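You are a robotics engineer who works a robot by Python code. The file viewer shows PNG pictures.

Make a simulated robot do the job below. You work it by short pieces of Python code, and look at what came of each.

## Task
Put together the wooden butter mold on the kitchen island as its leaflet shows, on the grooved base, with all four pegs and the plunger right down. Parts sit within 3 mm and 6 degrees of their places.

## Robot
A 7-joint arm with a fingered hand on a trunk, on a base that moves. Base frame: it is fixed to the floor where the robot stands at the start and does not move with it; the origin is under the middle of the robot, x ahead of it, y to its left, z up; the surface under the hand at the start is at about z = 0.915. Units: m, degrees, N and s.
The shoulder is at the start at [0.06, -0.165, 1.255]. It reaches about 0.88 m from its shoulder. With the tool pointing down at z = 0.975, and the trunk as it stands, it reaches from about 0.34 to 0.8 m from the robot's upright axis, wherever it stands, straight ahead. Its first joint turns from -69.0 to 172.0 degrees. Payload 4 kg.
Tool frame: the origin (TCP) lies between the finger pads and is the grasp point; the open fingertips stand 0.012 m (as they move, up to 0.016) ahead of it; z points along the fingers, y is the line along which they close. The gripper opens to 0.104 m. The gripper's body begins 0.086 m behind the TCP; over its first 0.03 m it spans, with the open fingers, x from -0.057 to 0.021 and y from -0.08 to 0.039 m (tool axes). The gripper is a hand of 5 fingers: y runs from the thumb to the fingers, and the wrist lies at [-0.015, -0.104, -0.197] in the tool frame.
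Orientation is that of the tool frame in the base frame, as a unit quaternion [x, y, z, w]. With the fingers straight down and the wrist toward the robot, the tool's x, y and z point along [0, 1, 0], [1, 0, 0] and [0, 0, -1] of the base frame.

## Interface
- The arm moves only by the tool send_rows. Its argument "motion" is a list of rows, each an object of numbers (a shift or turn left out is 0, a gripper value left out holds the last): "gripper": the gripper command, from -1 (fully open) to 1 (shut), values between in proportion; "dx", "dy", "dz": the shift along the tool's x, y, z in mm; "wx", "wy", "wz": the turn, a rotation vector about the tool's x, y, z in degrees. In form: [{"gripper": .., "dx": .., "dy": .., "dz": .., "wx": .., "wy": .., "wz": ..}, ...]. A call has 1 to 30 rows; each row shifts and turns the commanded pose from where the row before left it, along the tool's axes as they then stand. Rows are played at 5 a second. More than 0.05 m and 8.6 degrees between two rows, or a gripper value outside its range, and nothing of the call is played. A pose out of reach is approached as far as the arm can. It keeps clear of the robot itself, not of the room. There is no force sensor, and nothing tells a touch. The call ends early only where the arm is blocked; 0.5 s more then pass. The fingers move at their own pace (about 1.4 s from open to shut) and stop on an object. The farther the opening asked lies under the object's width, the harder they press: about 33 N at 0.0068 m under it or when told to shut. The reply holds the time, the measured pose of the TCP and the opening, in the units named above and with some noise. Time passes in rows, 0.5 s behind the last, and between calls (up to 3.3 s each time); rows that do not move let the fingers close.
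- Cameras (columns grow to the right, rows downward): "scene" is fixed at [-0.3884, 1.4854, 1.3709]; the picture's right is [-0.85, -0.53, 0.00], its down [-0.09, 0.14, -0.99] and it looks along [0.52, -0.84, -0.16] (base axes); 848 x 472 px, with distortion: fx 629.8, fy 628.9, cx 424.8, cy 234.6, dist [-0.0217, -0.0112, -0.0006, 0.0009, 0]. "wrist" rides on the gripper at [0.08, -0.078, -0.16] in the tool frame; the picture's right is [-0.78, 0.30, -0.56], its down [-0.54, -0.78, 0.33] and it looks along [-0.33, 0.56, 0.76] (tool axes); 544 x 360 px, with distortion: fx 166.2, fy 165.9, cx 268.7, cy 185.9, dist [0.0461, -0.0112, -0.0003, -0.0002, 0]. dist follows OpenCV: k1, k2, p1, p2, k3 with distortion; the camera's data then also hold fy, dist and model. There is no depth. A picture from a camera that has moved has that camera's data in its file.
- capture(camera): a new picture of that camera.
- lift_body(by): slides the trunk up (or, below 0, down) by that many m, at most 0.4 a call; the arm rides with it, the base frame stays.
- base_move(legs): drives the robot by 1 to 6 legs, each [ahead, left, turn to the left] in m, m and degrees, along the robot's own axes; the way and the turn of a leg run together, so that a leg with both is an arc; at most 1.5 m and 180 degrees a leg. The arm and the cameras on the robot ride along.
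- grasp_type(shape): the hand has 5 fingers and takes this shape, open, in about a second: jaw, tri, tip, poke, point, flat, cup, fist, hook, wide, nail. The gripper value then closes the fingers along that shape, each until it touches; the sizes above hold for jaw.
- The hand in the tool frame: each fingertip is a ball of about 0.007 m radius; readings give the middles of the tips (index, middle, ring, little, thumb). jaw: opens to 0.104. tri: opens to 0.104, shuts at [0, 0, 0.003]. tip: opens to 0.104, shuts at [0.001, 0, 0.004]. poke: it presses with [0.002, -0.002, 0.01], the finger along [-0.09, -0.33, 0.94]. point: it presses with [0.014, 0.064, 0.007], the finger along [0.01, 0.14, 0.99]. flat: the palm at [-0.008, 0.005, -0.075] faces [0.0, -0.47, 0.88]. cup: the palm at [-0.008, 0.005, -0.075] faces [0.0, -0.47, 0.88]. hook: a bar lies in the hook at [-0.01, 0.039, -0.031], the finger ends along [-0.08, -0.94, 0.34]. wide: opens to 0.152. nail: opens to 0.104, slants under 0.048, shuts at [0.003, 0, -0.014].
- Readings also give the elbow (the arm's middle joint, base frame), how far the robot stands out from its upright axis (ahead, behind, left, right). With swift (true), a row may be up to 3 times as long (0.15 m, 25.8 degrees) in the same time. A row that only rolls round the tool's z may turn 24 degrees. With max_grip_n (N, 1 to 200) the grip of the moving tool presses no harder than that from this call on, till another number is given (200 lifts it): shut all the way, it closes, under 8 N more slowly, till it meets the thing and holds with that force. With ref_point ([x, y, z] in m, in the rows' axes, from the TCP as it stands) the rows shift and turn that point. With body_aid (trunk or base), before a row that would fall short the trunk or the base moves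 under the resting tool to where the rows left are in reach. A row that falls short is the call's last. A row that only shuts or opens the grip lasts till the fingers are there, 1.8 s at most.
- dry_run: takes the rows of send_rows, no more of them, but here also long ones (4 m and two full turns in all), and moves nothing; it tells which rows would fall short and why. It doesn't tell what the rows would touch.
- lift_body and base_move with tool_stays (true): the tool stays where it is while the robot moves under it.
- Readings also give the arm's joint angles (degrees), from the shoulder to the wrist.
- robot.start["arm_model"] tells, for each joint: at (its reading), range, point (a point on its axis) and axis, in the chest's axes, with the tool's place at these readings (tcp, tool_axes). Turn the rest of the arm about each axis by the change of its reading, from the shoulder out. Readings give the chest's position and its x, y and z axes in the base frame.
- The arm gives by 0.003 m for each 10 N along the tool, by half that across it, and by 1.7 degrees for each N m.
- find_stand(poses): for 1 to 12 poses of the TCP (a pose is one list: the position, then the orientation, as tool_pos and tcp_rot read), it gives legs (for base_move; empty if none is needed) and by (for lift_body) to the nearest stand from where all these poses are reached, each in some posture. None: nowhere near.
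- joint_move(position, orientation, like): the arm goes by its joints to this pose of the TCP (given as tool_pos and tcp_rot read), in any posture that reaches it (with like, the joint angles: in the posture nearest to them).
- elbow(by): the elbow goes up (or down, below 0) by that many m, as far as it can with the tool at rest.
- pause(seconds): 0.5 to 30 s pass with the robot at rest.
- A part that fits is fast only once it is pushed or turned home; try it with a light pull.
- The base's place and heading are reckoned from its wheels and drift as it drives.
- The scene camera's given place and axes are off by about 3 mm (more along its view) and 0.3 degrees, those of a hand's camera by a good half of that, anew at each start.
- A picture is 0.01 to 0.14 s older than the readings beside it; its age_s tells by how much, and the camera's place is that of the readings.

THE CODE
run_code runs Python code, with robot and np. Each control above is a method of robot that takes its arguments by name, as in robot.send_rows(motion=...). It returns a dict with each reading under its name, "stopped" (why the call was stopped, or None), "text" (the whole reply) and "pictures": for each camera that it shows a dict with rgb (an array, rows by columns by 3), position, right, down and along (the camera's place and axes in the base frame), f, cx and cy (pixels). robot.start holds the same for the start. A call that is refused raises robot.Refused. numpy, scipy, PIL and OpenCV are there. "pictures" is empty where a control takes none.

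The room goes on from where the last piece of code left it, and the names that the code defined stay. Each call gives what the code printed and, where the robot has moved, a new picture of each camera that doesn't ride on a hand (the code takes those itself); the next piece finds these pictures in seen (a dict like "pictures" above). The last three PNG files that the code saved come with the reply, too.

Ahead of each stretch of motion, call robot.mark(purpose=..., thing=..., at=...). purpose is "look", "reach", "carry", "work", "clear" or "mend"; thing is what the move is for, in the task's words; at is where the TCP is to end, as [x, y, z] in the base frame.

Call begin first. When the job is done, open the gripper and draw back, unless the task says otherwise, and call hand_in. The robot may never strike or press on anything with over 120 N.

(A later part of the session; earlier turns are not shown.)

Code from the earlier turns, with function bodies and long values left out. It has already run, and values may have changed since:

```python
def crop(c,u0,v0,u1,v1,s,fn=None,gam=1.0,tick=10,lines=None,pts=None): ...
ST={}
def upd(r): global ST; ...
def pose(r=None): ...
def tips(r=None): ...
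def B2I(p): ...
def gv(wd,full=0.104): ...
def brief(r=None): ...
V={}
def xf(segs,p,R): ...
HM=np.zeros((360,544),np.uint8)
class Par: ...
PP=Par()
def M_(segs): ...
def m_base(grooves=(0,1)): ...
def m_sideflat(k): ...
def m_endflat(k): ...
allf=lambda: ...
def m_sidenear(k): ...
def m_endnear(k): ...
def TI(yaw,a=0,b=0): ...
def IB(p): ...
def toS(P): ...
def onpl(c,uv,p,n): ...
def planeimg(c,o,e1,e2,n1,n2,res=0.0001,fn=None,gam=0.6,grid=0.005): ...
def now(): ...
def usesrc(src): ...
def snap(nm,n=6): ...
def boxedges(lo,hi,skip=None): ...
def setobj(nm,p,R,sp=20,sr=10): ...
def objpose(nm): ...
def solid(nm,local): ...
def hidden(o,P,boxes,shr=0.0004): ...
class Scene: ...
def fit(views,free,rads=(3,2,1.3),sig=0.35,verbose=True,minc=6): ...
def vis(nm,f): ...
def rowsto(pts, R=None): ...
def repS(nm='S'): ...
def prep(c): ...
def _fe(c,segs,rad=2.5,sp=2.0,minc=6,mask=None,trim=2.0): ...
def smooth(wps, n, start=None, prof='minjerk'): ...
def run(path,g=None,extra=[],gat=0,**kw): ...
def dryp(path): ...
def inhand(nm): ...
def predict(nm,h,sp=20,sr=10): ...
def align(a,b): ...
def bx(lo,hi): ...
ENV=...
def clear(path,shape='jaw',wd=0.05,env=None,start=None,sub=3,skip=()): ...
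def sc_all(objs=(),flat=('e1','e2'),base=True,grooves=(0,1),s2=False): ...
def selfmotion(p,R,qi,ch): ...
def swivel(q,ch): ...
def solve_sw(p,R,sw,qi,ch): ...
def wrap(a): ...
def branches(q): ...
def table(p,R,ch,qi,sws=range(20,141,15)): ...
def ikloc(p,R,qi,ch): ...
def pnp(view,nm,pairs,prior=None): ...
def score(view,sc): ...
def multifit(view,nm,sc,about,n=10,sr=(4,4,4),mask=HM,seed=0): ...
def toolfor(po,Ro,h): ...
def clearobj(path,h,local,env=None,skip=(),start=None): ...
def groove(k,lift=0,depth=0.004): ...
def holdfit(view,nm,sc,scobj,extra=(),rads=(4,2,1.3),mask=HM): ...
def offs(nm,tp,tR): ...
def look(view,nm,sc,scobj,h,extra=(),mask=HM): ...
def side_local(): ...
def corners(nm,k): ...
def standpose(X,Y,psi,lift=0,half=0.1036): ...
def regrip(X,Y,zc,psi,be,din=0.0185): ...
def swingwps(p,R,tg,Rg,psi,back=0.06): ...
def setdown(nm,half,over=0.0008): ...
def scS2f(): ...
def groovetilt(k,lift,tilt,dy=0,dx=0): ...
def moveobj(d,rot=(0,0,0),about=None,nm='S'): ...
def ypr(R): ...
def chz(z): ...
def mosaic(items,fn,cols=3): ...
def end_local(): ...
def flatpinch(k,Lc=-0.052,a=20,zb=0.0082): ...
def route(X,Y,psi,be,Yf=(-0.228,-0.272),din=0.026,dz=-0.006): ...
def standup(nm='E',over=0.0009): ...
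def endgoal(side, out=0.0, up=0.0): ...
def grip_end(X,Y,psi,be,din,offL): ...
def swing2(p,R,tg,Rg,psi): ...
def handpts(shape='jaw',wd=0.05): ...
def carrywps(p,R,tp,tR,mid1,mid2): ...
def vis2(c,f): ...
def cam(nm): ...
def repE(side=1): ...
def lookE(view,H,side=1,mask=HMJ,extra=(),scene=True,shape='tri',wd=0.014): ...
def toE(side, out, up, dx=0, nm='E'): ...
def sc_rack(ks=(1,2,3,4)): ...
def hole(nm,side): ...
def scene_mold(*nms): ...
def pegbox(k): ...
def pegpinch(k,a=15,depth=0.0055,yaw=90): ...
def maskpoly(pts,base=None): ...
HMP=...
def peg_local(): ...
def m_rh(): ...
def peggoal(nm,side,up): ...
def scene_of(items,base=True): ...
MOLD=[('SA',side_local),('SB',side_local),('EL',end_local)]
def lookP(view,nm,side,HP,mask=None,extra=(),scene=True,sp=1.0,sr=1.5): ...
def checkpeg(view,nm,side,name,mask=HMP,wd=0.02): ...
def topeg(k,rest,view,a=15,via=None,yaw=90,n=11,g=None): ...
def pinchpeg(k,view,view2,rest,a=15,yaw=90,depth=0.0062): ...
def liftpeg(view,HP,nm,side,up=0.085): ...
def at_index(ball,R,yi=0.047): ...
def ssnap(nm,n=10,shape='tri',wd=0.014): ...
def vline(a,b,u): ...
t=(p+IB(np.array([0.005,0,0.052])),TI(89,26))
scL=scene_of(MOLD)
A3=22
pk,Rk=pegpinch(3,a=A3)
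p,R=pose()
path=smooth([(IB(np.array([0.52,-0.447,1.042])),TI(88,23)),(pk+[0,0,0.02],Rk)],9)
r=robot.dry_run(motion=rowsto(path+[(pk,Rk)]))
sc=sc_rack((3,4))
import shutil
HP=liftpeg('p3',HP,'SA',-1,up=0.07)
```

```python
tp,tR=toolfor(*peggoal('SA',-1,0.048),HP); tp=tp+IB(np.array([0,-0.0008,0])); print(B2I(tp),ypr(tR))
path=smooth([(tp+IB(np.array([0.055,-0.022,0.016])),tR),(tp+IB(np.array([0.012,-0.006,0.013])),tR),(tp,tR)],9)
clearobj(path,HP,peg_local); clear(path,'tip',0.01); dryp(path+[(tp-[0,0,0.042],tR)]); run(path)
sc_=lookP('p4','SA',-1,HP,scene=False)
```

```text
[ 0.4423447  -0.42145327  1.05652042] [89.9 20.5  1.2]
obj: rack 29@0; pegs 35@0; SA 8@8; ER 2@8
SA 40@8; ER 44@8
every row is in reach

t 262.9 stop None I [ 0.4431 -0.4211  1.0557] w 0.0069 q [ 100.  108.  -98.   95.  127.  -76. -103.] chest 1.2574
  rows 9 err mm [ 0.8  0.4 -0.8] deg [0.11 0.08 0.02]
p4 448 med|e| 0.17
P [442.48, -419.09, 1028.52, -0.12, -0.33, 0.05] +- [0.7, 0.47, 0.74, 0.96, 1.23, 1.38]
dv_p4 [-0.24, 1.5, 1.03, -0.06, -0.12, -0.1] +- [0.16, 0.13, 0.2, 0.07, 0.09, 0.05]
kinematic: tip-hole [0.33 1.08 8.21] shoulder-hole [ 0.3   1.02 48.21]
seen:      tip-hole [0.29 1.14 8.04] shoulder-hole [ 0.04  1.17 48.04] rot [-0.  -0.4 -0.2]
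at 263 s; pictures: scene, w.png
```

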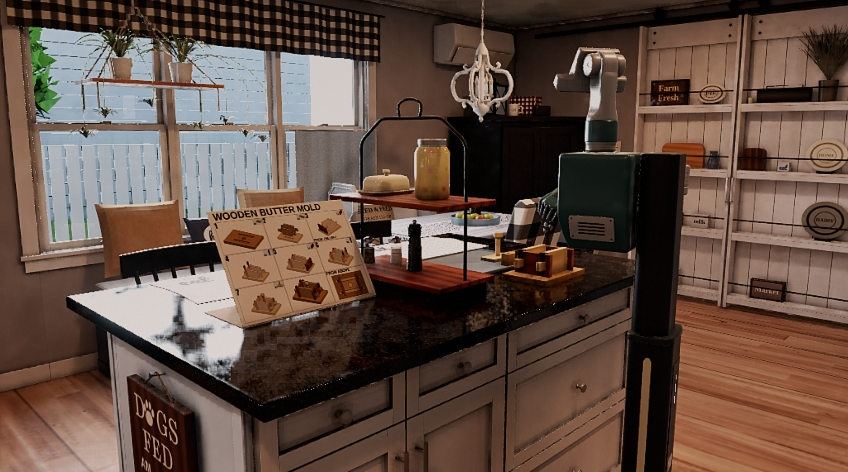

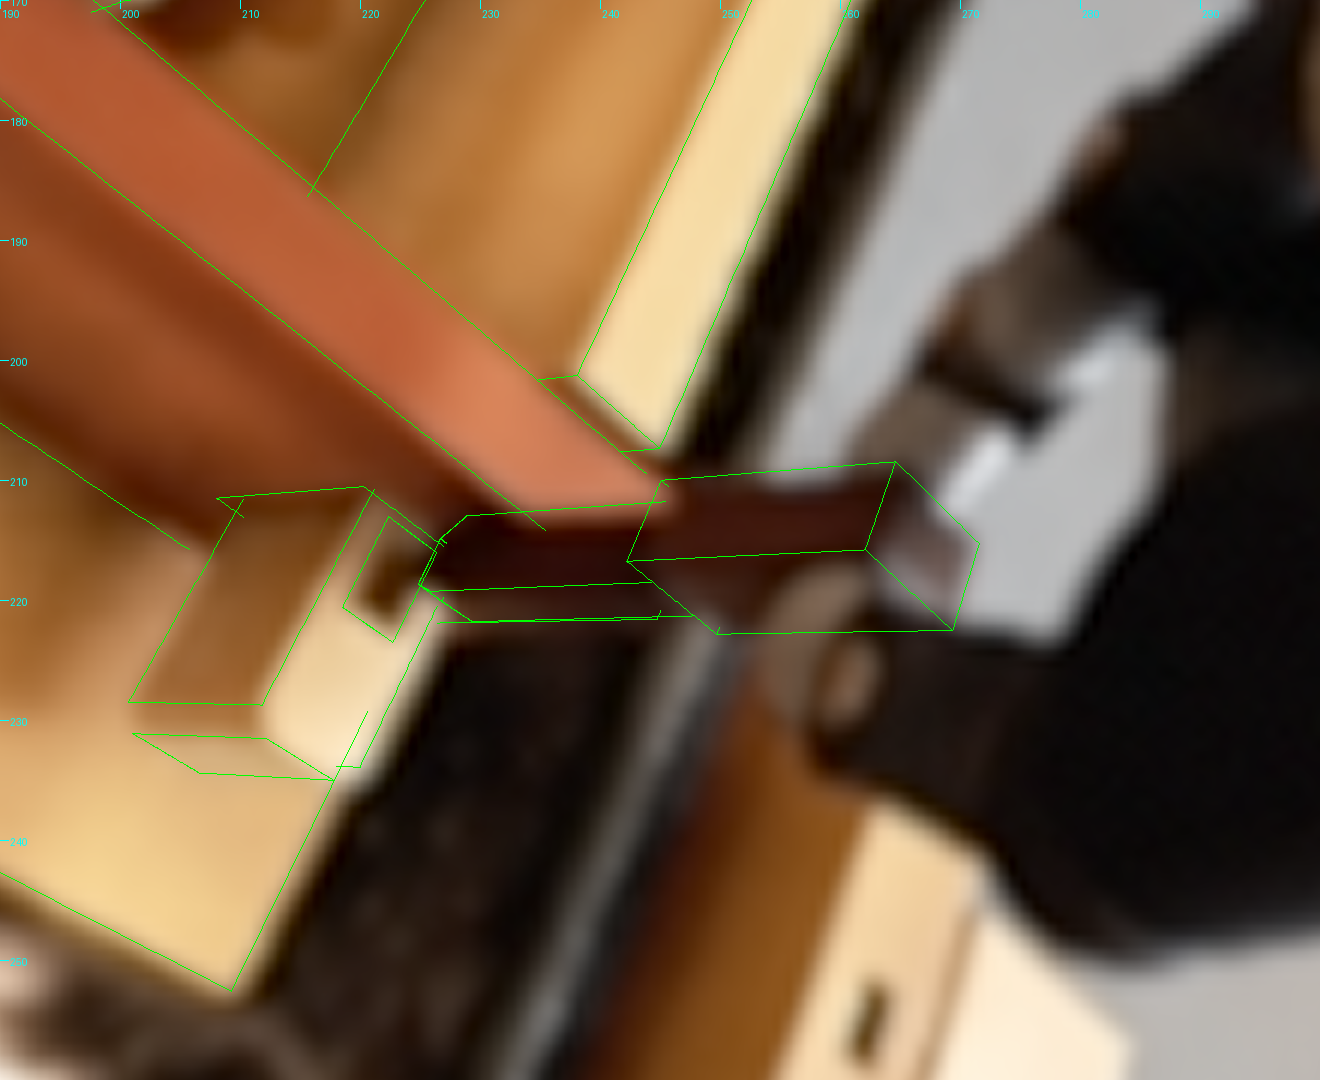

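```python
p,R=pose(); robot.mark(purpose='work',thing='third peg into its hole',at=(p-[0,0,0.042]).tolist())
d=np.array([-0.0002,-0.0012,0])
run(smooth([(p+IB(d+[0,0,-0.004]),R),(p+IB(d+[0,0,-0.021]),R)],6))
sc_=lookP('p5','SA',-1,HP,scene=False)
```

```text
t 264.3 stop None I [ 0.4436 -0.4215  1.0358] w 0.0069 q [  99.  107. -101.   94.  128.  -74. -106.] chest 1.2574
  rows 6 err mm [0.7 0.8 1.1] deg [-0.  0.  0.]
p5 454 med|e| 0.18
P [443.79, -420.65, 1008.96, 0.29, -0.15, 0.44] +- [0.74, 0.47, 0.79, 0.84, 1.28, 1.37]
dv_p5 [0.3, -0.2, 1.26, -0.06, -0.13, -0.11] +- [0.13, 0.11, 0.18, 0.07, 0.08, 0.05]
kinematic: tip-hole [  1.67  -0.9  -11.48] shoulder-hole [ 1.63 -0.96 28.52]
seen:      tip-hole [  1.5   -0.12 -11.52] shoulder-hole [ 1.36 -0.39 28.48] rot [ 0.4 -0.2  0.1]
at 264 s; pictures: scene, w.png
```

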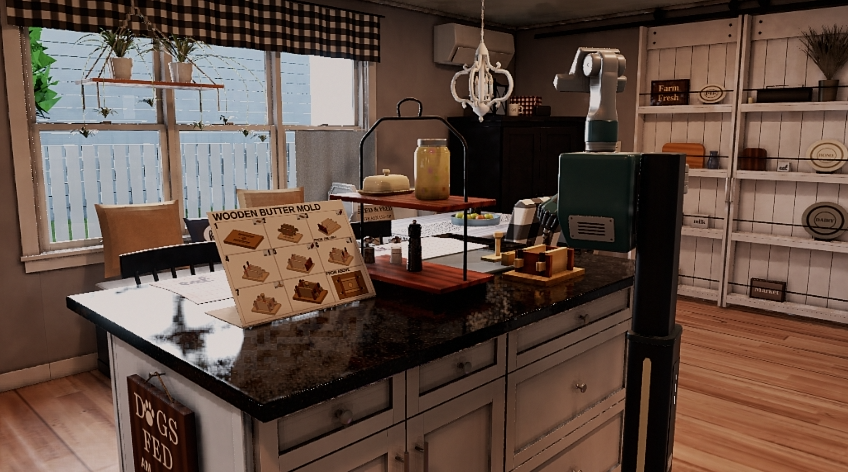

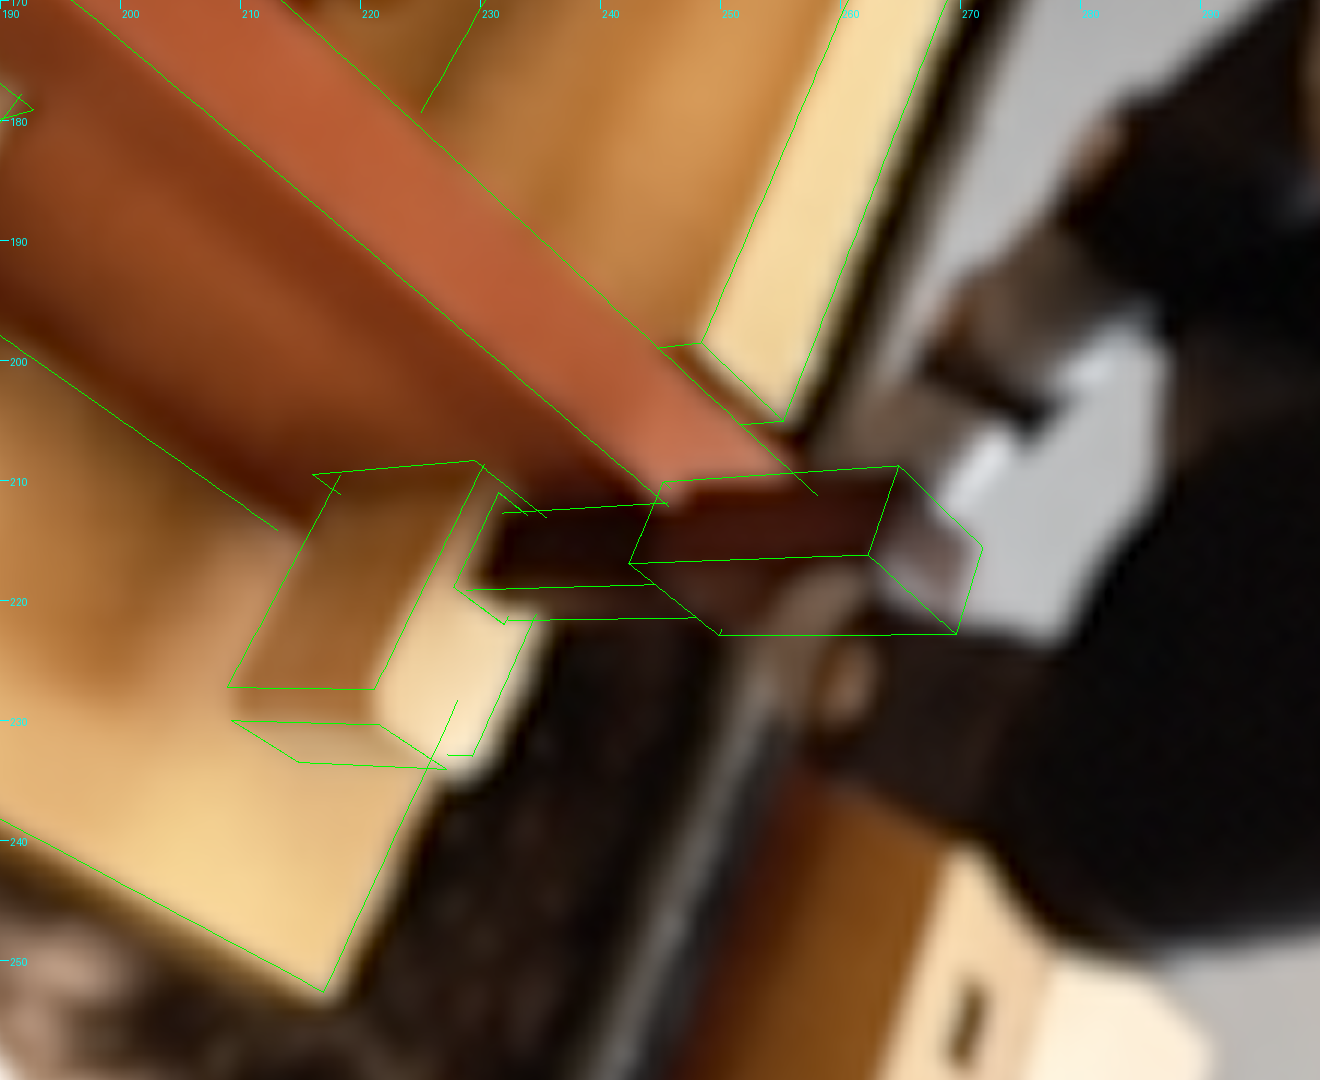

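```python
p,R=pose(); path=smooth([(p+IB(np.array([-0.0008,0.0,-0.017])),R)],5); clear(path,'tip',0.02,skip=('base','counter'))
upd(robot.send_rows(motion=rowsto(path)+[{},{'gripper':gv(0.02)},{}])); brief(); print(B2I(tips())[[0,4]].round(4))
checkpeg('p6','SA',-1,'P3')
```

```text
SA 3@4[0.0, 0.017, 0.004]; ER 6@4[0.0, 0.017, 0.004]
t 267.2 stop None I [ 0.4429 -0.421   1.0201] w 0.0191 q [  98.  107. -104.   94.  128.  -71. -108.] chest 1.2574
[[ 0.4443 -0.4037  1.0169]
 [ 0.4437 -0.4388  1.017 ]]
p6 446 med|e| 0.18
sp6 126 med|e| 0.12
P3 [442.63, -420.92, 980.45, 0.53, 0.07, 0.25] +- [0.6, 0.44, 0.97, 0.86, 0.92, 0.92]
dv_p6 [0.54, -0.04, -0.59, 0.0, -0.12, -0.15] +- [0.11, 0.09, 0.17, 0.06, 0.08, 0.05]
shoulder-hole [ 0.2  -0.66 -0.03]
at 267 s; pictures: scene, w.png, s.png
```

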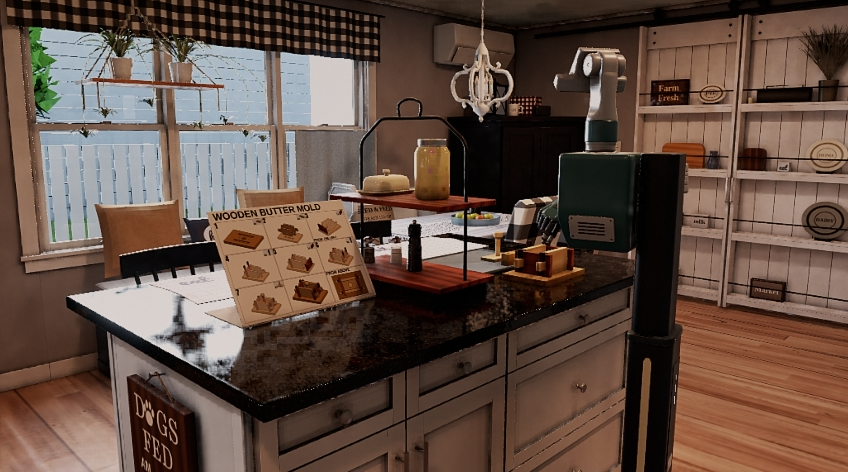

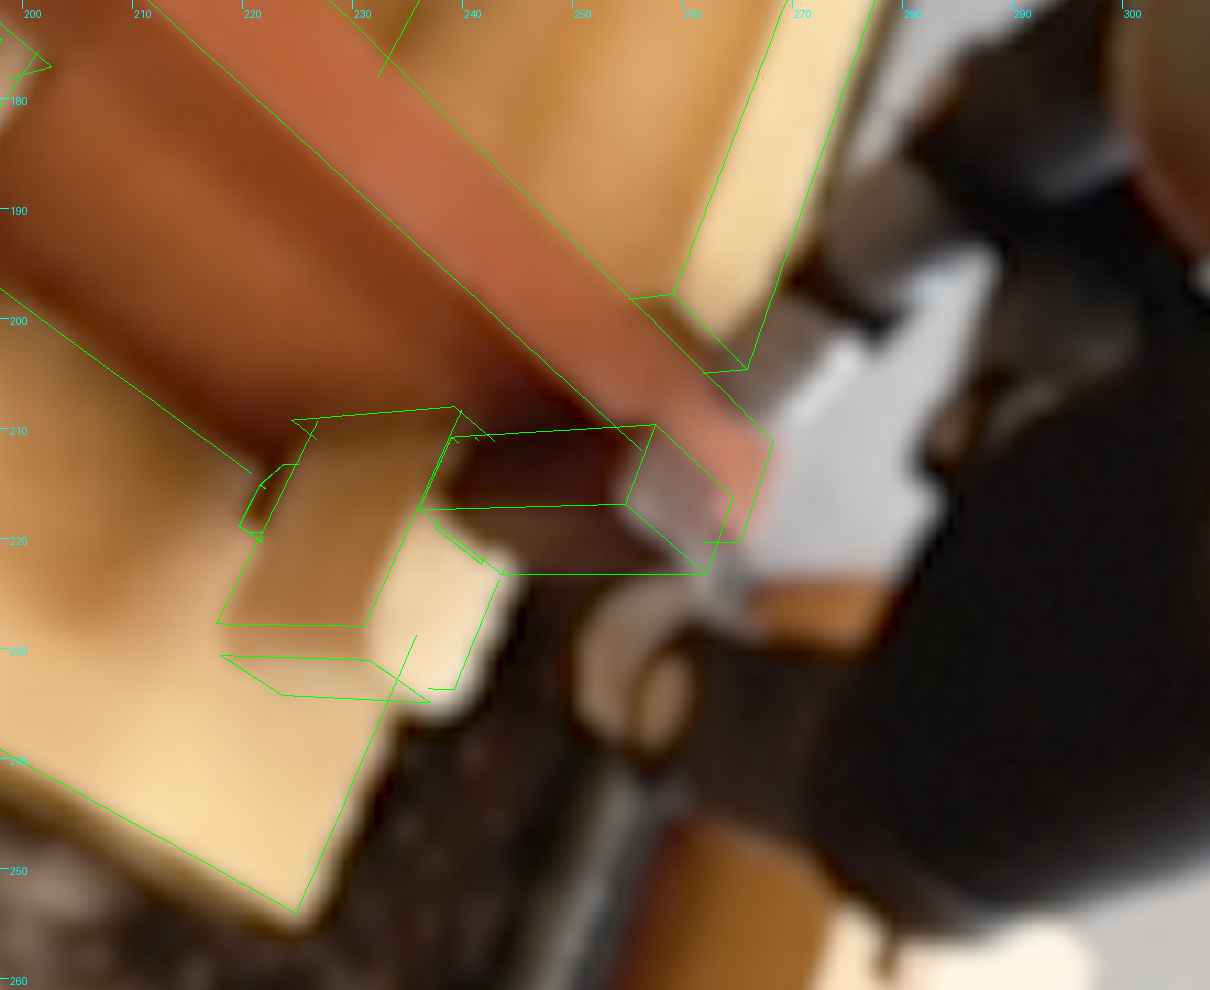

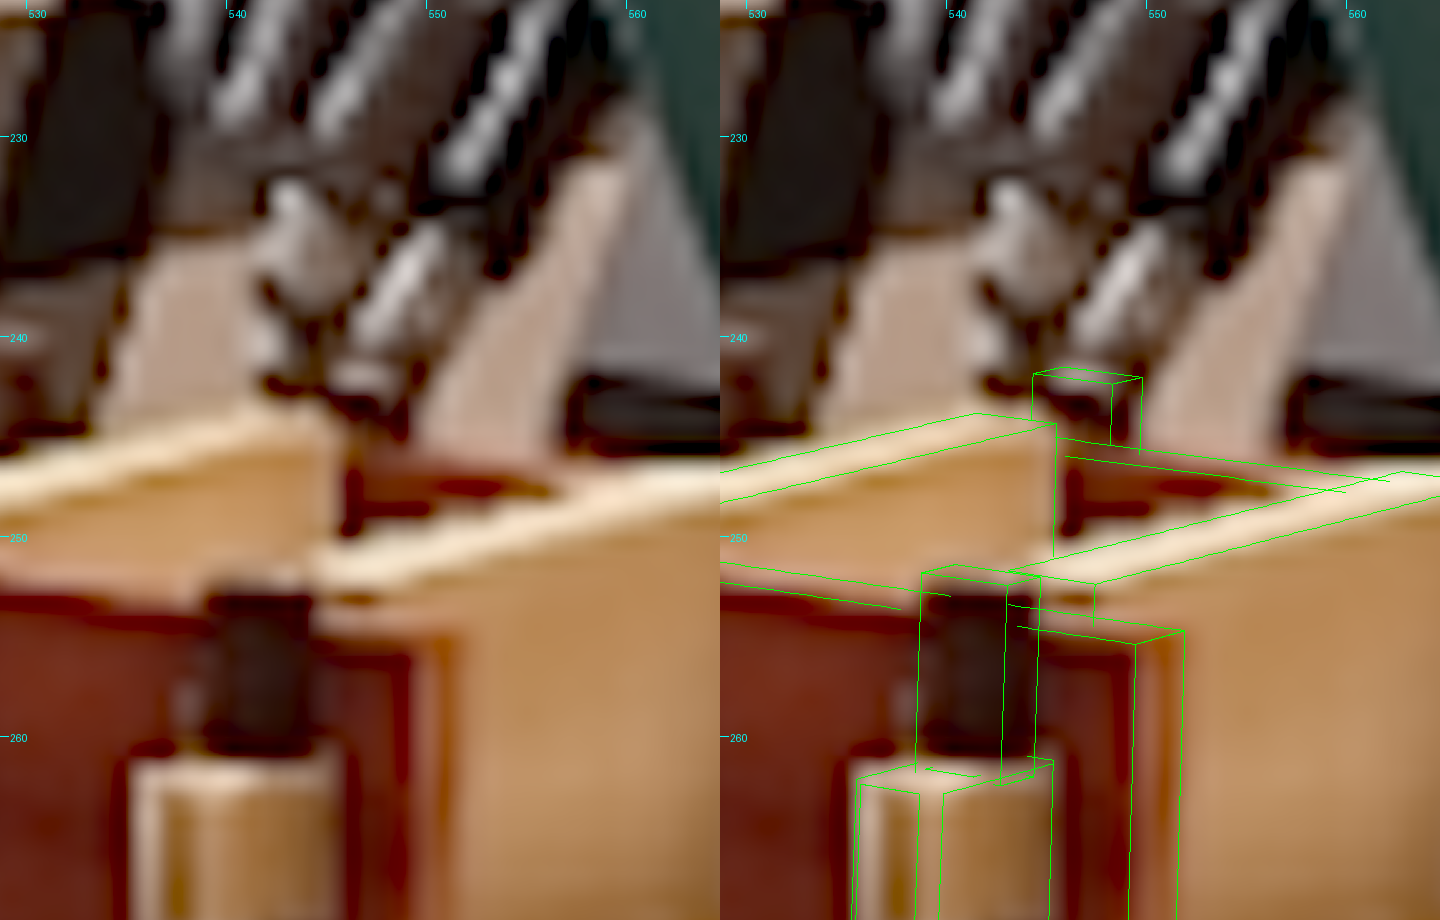

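```python
MOLD.append(('P3',peg_local)); ENV['P3']=solid('P3',peg_local)[1]; ENV['pegs']=[]
A4=25; pk,Rk=pegpinch(4,a=A4); print(ikloc(pk,Rk,np.array(ST['joint angles']),chz(1.257)))
topeg(4,(4,),'q1',a=A4,n=10,g=gv(0.024))
```

```text
(array([  67.66335383,   82.90668612,  -80.59294612,   51.4966771 ,  140.85662698,  -74.72091718, -128.58151664]), np.float64(4.268756864727681e-07), np.float64(23.143373019986228))
rack 37@7; plunger 38@7; SA 22@0; ER 27@0; P3 19@1
tray 59@0; rack 17@0; plunger 34@0
every row is in reach
fingertips at the last pose, as now be
t 270.3 stop None I [ 0.566  -0.5068  1.0093] w 0.0217 q [  93.   84. -106.   54.  142.  -74. -127.] chest 1.2565
  rows 10 err mm [-0.8 -1.9 -2.1] deg [ 0.03  0.01 -0.3 ]
q1 25 med|e| 0.42
dv_q1 [0.59, 0.58, 0.44, 0.0, -0.0, 0.0] +- [1.12, 0.34, 0.96, 0.1, 0.1, 0.1]
at 270 s; pictures: scene, w.png
```

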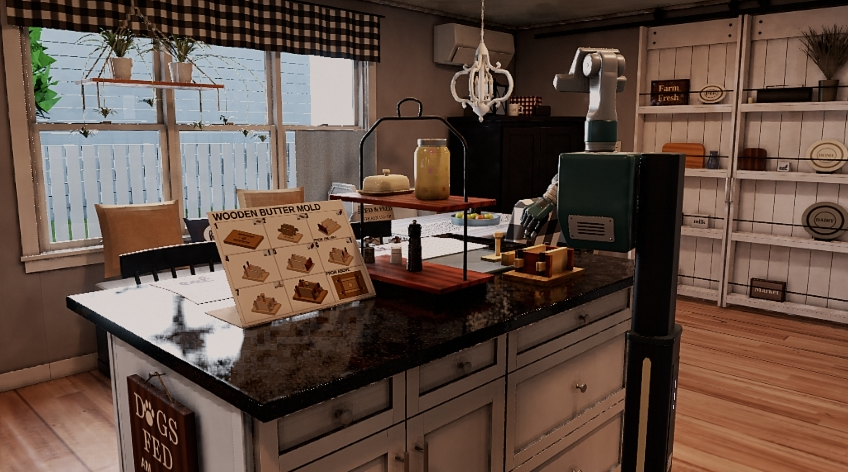

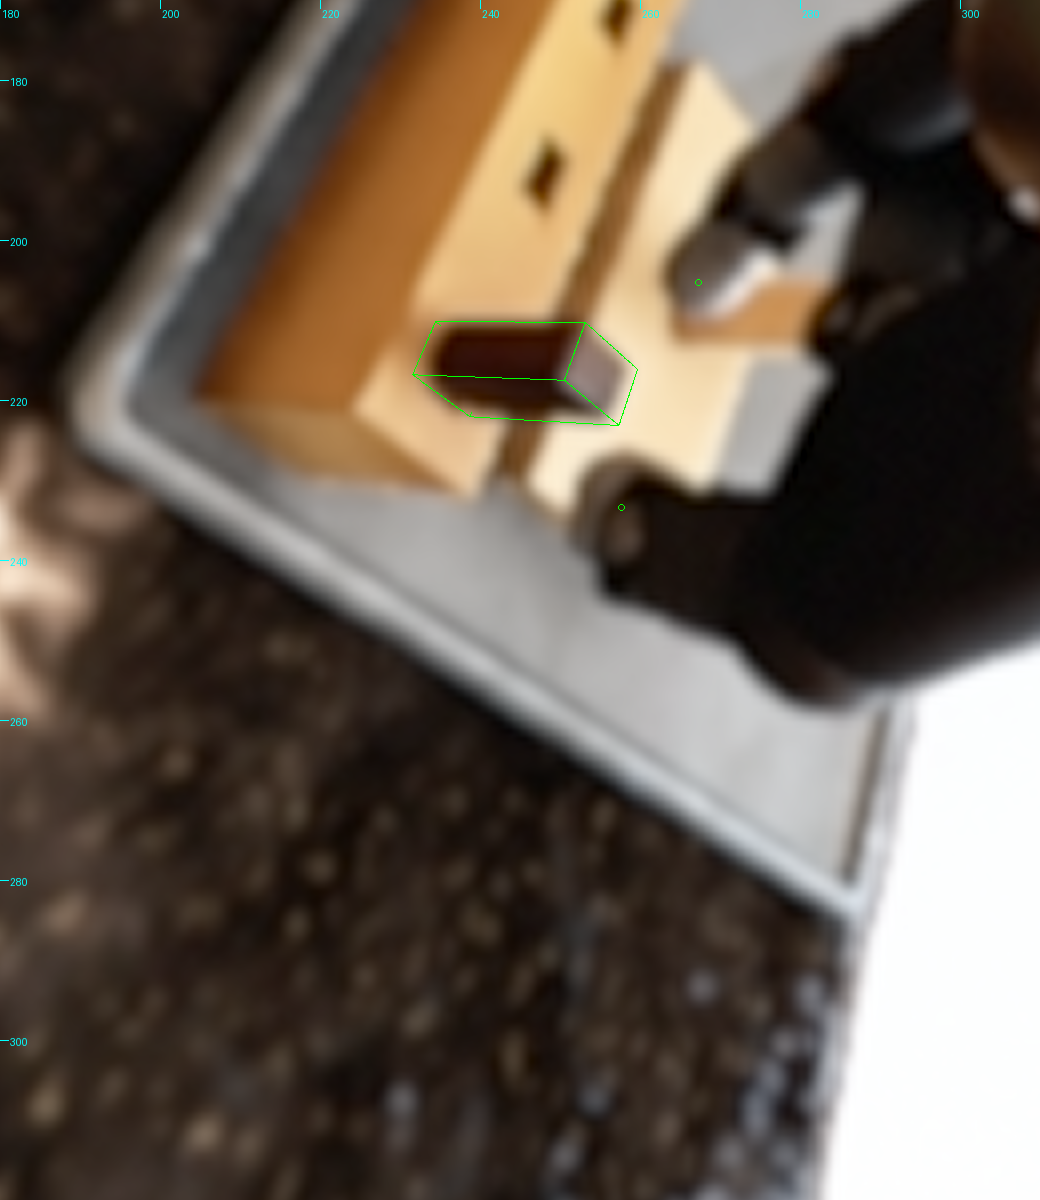

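```python
HP=pinchpeg(4,'q1','q2',(4,),a=A4); print(HP[0]); assert 0.005<ST['gripper_width']<0.011
shutil.copy('w.png','c.png')
HP=liftpeg('q3',HP,'SB',-1,up=0.07)
```

```text
t 273.1 stop None I [ 0.5662 -0.503   0.991 ] w 0.0052 q [  90.   83. -106.   53.  145.  -73. -129.] chest 1.2565
[[  0.9   9.3   4.6]
 [  0.4 -12.    3.1]]
q2 14 med|e| 0.18
dv_q2 [0.66, -0.39, 0.54, 0.0, -0.0, 0.0] +- [0.84, 0.33, 0.72, 0.1, 0.1, 0.1]
tips rel. head top [[-0.  11.8 -6.6]
 [-1.1 -9.5 -5. ]]
[ 0.01082696 -0.00252816  0.02724119]
t 275.1 stop None I [ 0.5597 -0.4983  1.0612] w 0.0042 q [  97.   87.  -99.   59.  134.  -79. -119.] chest 1.2565
  rows 8 err mm [-0.4 -1.3  0.2] deg [-0.11 -0.01 -0.02]
q3 24 med|e| 0.16
P [560.75, -500.41, 1032.01, -1.32, -0.31, -0.54] +- [0.79, 0.42, 0.77, 0.96, 1.64, 1.74]
tip change [-0.27 -0.49  0.09]
pos [ 0.5608 -0.5004  1.032 ] 
U [ 0.9983 -0.0586  0.0068] L [ 0.0587  0.998  -0.0247] N [-0.0053  0.025   0.9997]
tips in board [[-1.7, 9.5, 25.0], [-18.1, -1.7, 85.6], [-5.9, -5.1, 98.2], [4.1, -6.8, 108.5], [0.1, -10.5, 26.0]]
at 275 s; pictures: scene, c.png, w.png
```

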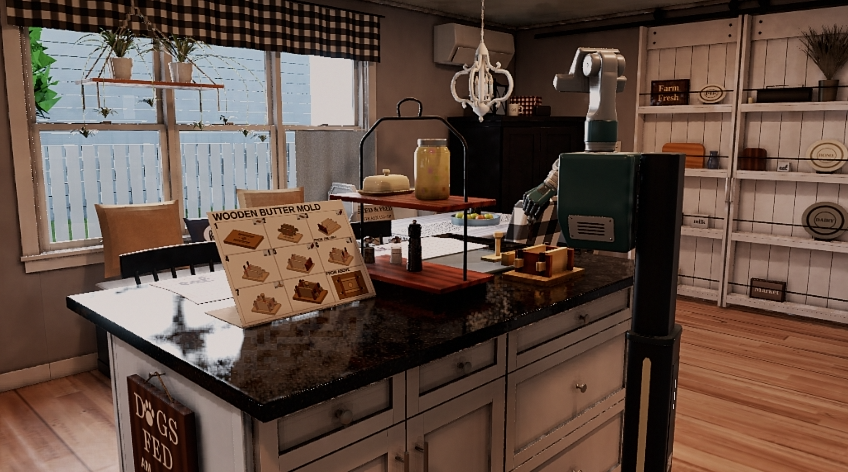

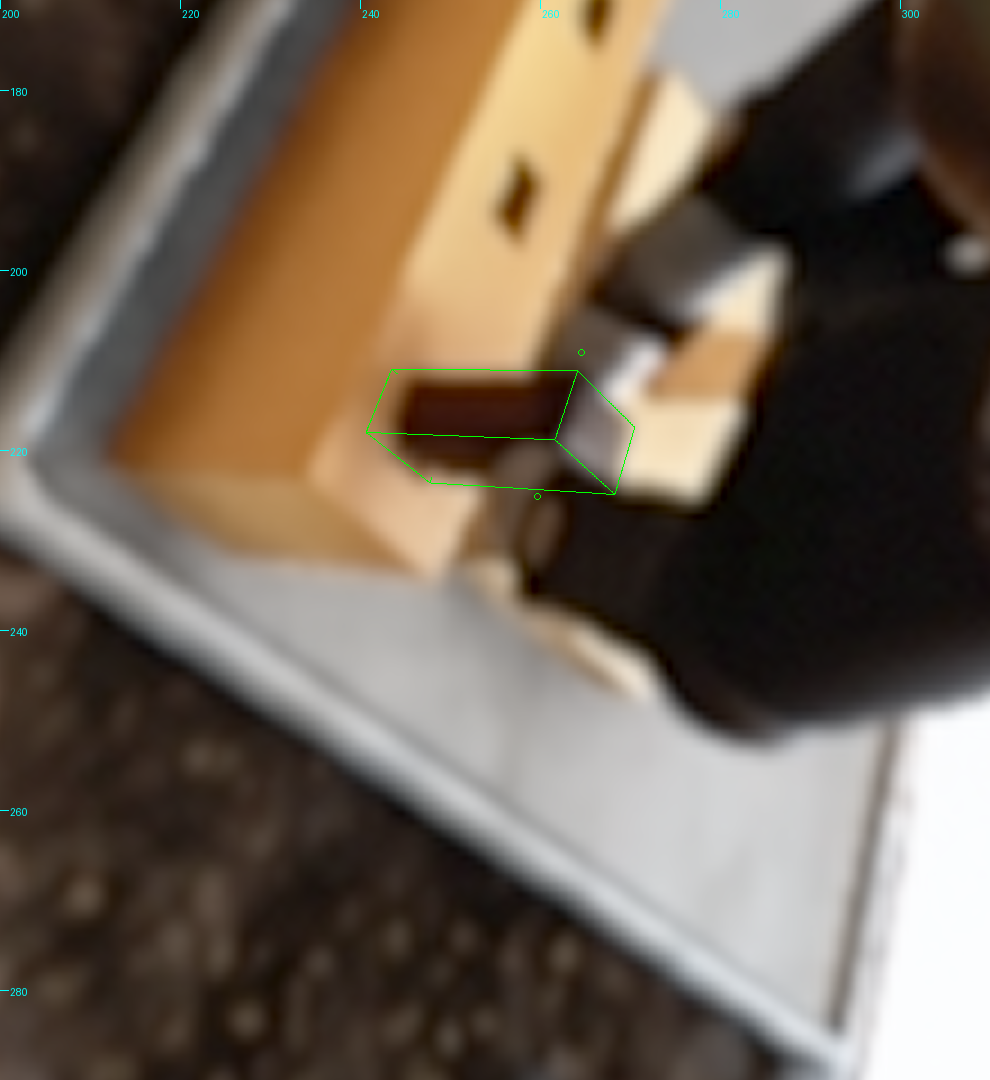

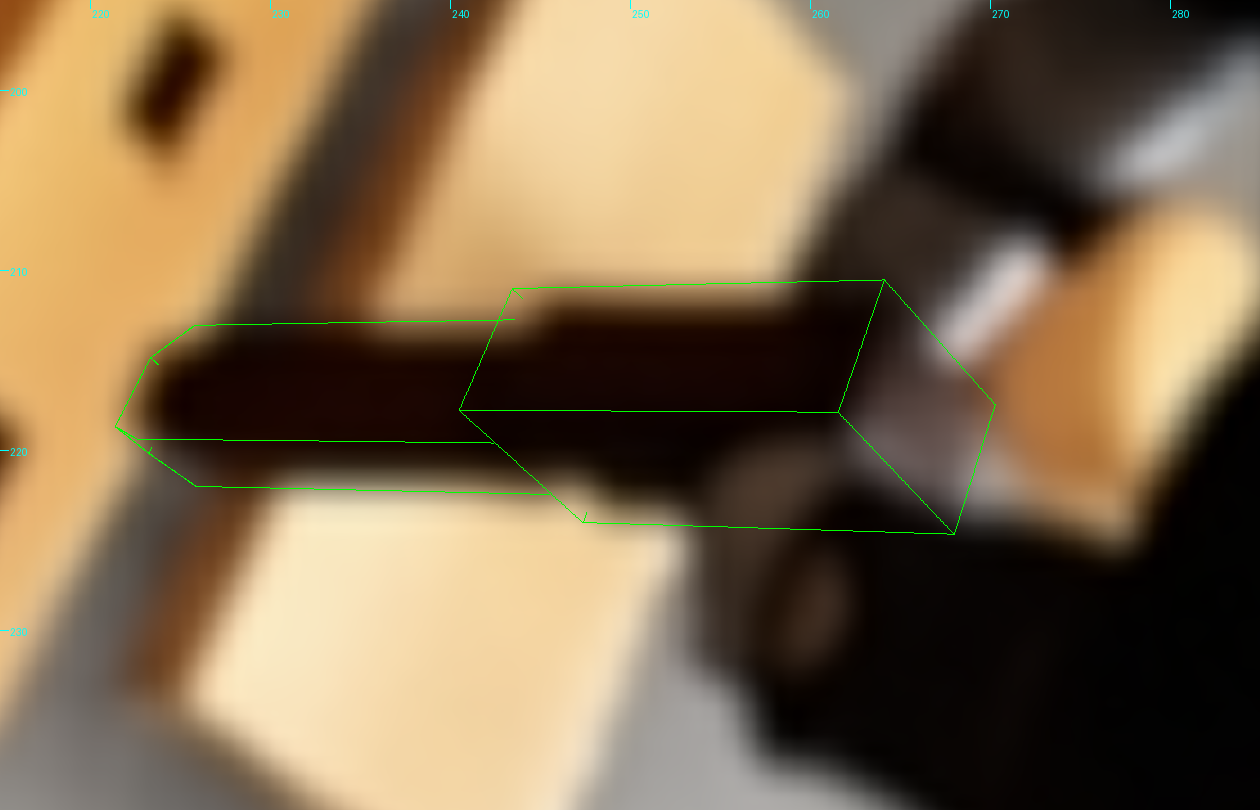

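```python
tp,tR=toolfor(*peggoal('SB',-1,0.048),HP); tp=tp+IB(np.array([0,-0.0015,0])); print(B2I(tp),ypr(tR))
path=smooth([(tp+IB(np.array([0.09,-0.04,0.018])),tR),(tp+IB(np.array([0.012,-0.008,0.013])),tR),(tp,tR)],11)
clearobj(path,HP,peg_local); clear(path,'tip',0.01); dryp(path+[(tp-[0,0,0.042],tR)]); run(path)
sc_=lookP('q4','SB',-1,HP,scene=False)
```

```text
[ 0.36129948 -0.41999073  1.05765691] [90.6 24.5  1.4]
obj: rack 29@0; SA 29@5; SB 8@10; ER 3@10; P3 22@6
SB 41@10; ER 45@10; P3 55@6
every row is in reach

t 278.4 stop None I [ 0.3621 -0.4188  1.0563] w 0.0043 q [ 104.  123.  -98.  107.  125.  -79. -107.] chest 1.258
  rows 11 err mm [ 0.8  1.2 -1.4] deg [ 0.02 -0.17 -0.13]
q4 362 med|e| 0.13
P [363.39, -420.99, 1026.76, -0.03, -0.08, 0.17] +- [0.78, 0.49, 0.74, 0.88, 1.3, 1.39]
dv_q4 [0.04, 0.28, -0.13, 0.01, 0.04, -0.11] +- [0.24, 0.18, 0.24, 0.09, 0.11, 0.07]
kinematic: tip-hole [0.85 0.07 6.66] shoulder-hole [ 0.74  0.12 46.66]
seen:      tip-hole [ 1.29 -1.19  6.35] shoulder-hole [ 1.12 -1.12 46.35] rot [-0.1 -0.2 -0.3]
at 278 s; pictures: scene, w.png
```

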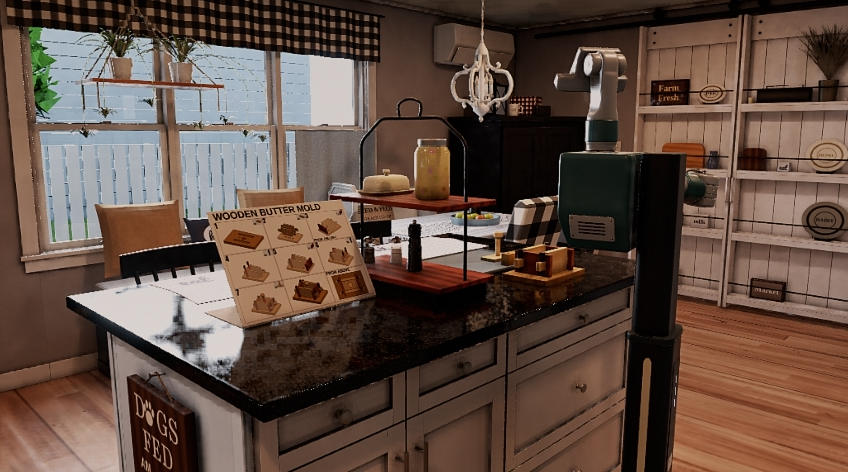

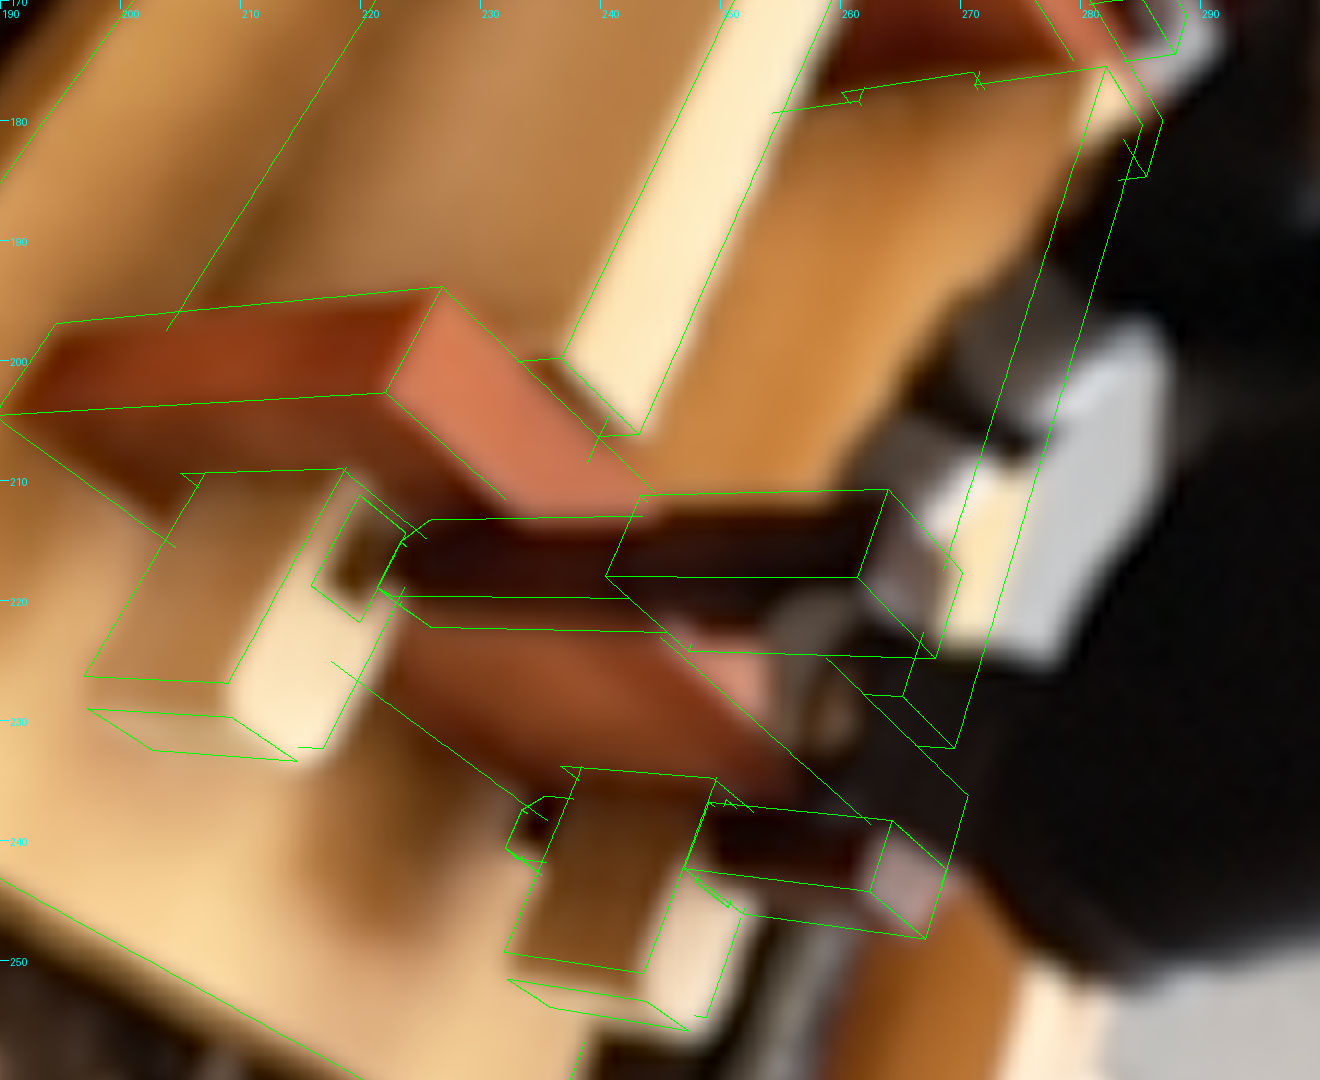

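```python
p,R=pose(); robot.mark(purpose='work',thing='fourth peg into its hole',at=(p-[0,0,0.04]).tolist())
d=np.array([-0.001,0.0007,0])
run(smooth([(p+IB(d+[0,0,-0.003]),R),(p+IB(d+[0,0,-0.02]),R)],6))
sc_=lookP('q5','SB',-1,HP,scene=False)
```

```text
t 279.9 stop None I [ 0.3609 -0.4191  1.037 ] w 0.0043 q [ 104.  124. -102.  107.  125.  -76. -109.] chest 1.258
  rows 6 err mm [-0.3 -1.   0.7] deg [-0.  0.  0.]
q5 345 med|e| 0.12
P [361.99, -420.11, 1007.37, -0.35, -0.32, 0.1] +- [0.78, 0.47, 0.74, 0.87, 1.3, 1.39]
dv_q5 [0.42, 0.35, 0.0, -0.0, 0.05, -0.08] +- [0.23, 0.15, 0.22, 0.08, 0.11, 0.07]
kinematic: tip-hole [  0.11  -0.25 -12.71] shoulder-hole [ 0.04 -0.28 27.29]
seen:      tip-hole [  0.02  -0.45 -13.04] shoulder-hole [-0.28 -0.24 26.95] rot [-0.3 -0.4 -0.3]
at 280 s; pictures: scene, w.png
```

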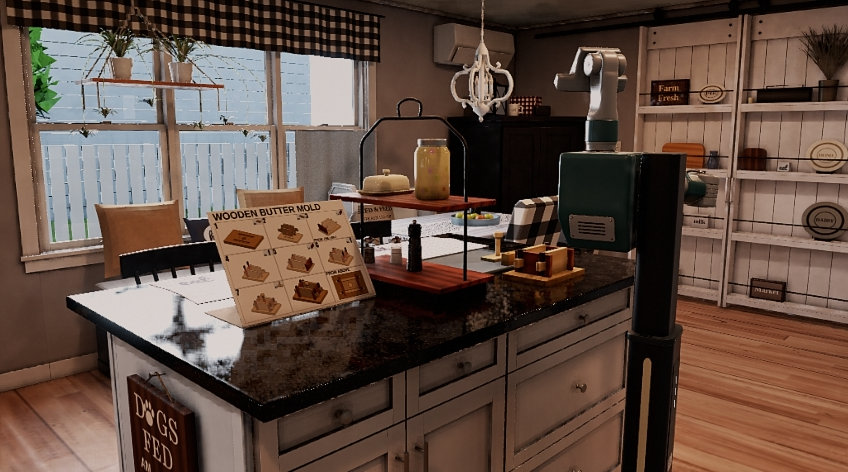

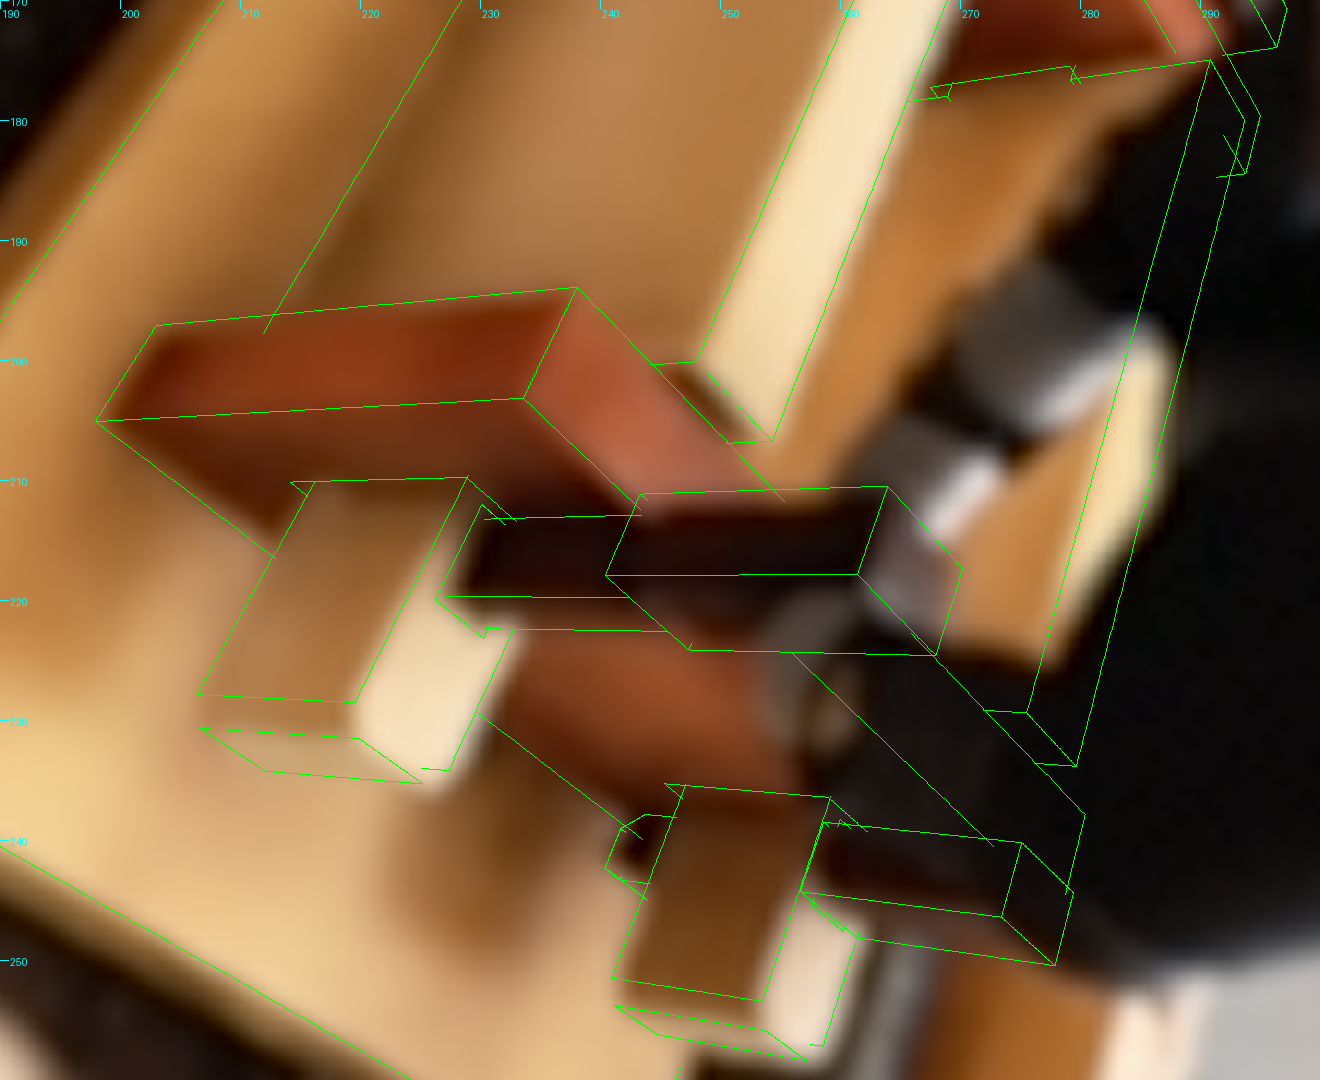

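```python
p,R=pose(); path=smooth([(p+IB(np.array([0.0,0.0,-0.0175])),R)],5); clear(path,'tip',0.02,skip=('base','counter'))
upd(robot.send_rows(motion=rowsto(path)+[{},{'gripper':gv(0.02)},{}])); brief(); print(B2I(tips())[[0,4]].round(4))
checkpeg('q6','SB',-1,'P4')
```

```text
SB 3@4[0.0, 0.017, 0.004]; ER 7@4[0.0, 0.017, 0.004]; P3 59@4
t 282.8 stop None I [ 0.3606 -0.4194  1.0209] w 0.0215 q [ 104.  124. -104.  106.  124.  -74. -111.] chest 1.258
[[ 0.3615 -0.402   1.018 ]
 [ 0.3621 -0.4374  1.0178]]
q6 322 med|e| 0.14
sq6 126 med|e| 0.12
P4 [362.26, -419.84, 979.27, -0.17, -0.07, 0.43] +- [0.62, 0.4, 0.92, 0.76, 0.91, 0.95]
dv_q6 [0.68, 0.24, -0.66, 0.05, -0.01, -0.05] +- [0.22, 0.12, 0.21, 0.08, 0.12, 0.07]
shoulder-hole [-0.    0.03 -1.14]
at 283 s; pictures: scene, w.png, s.png
```

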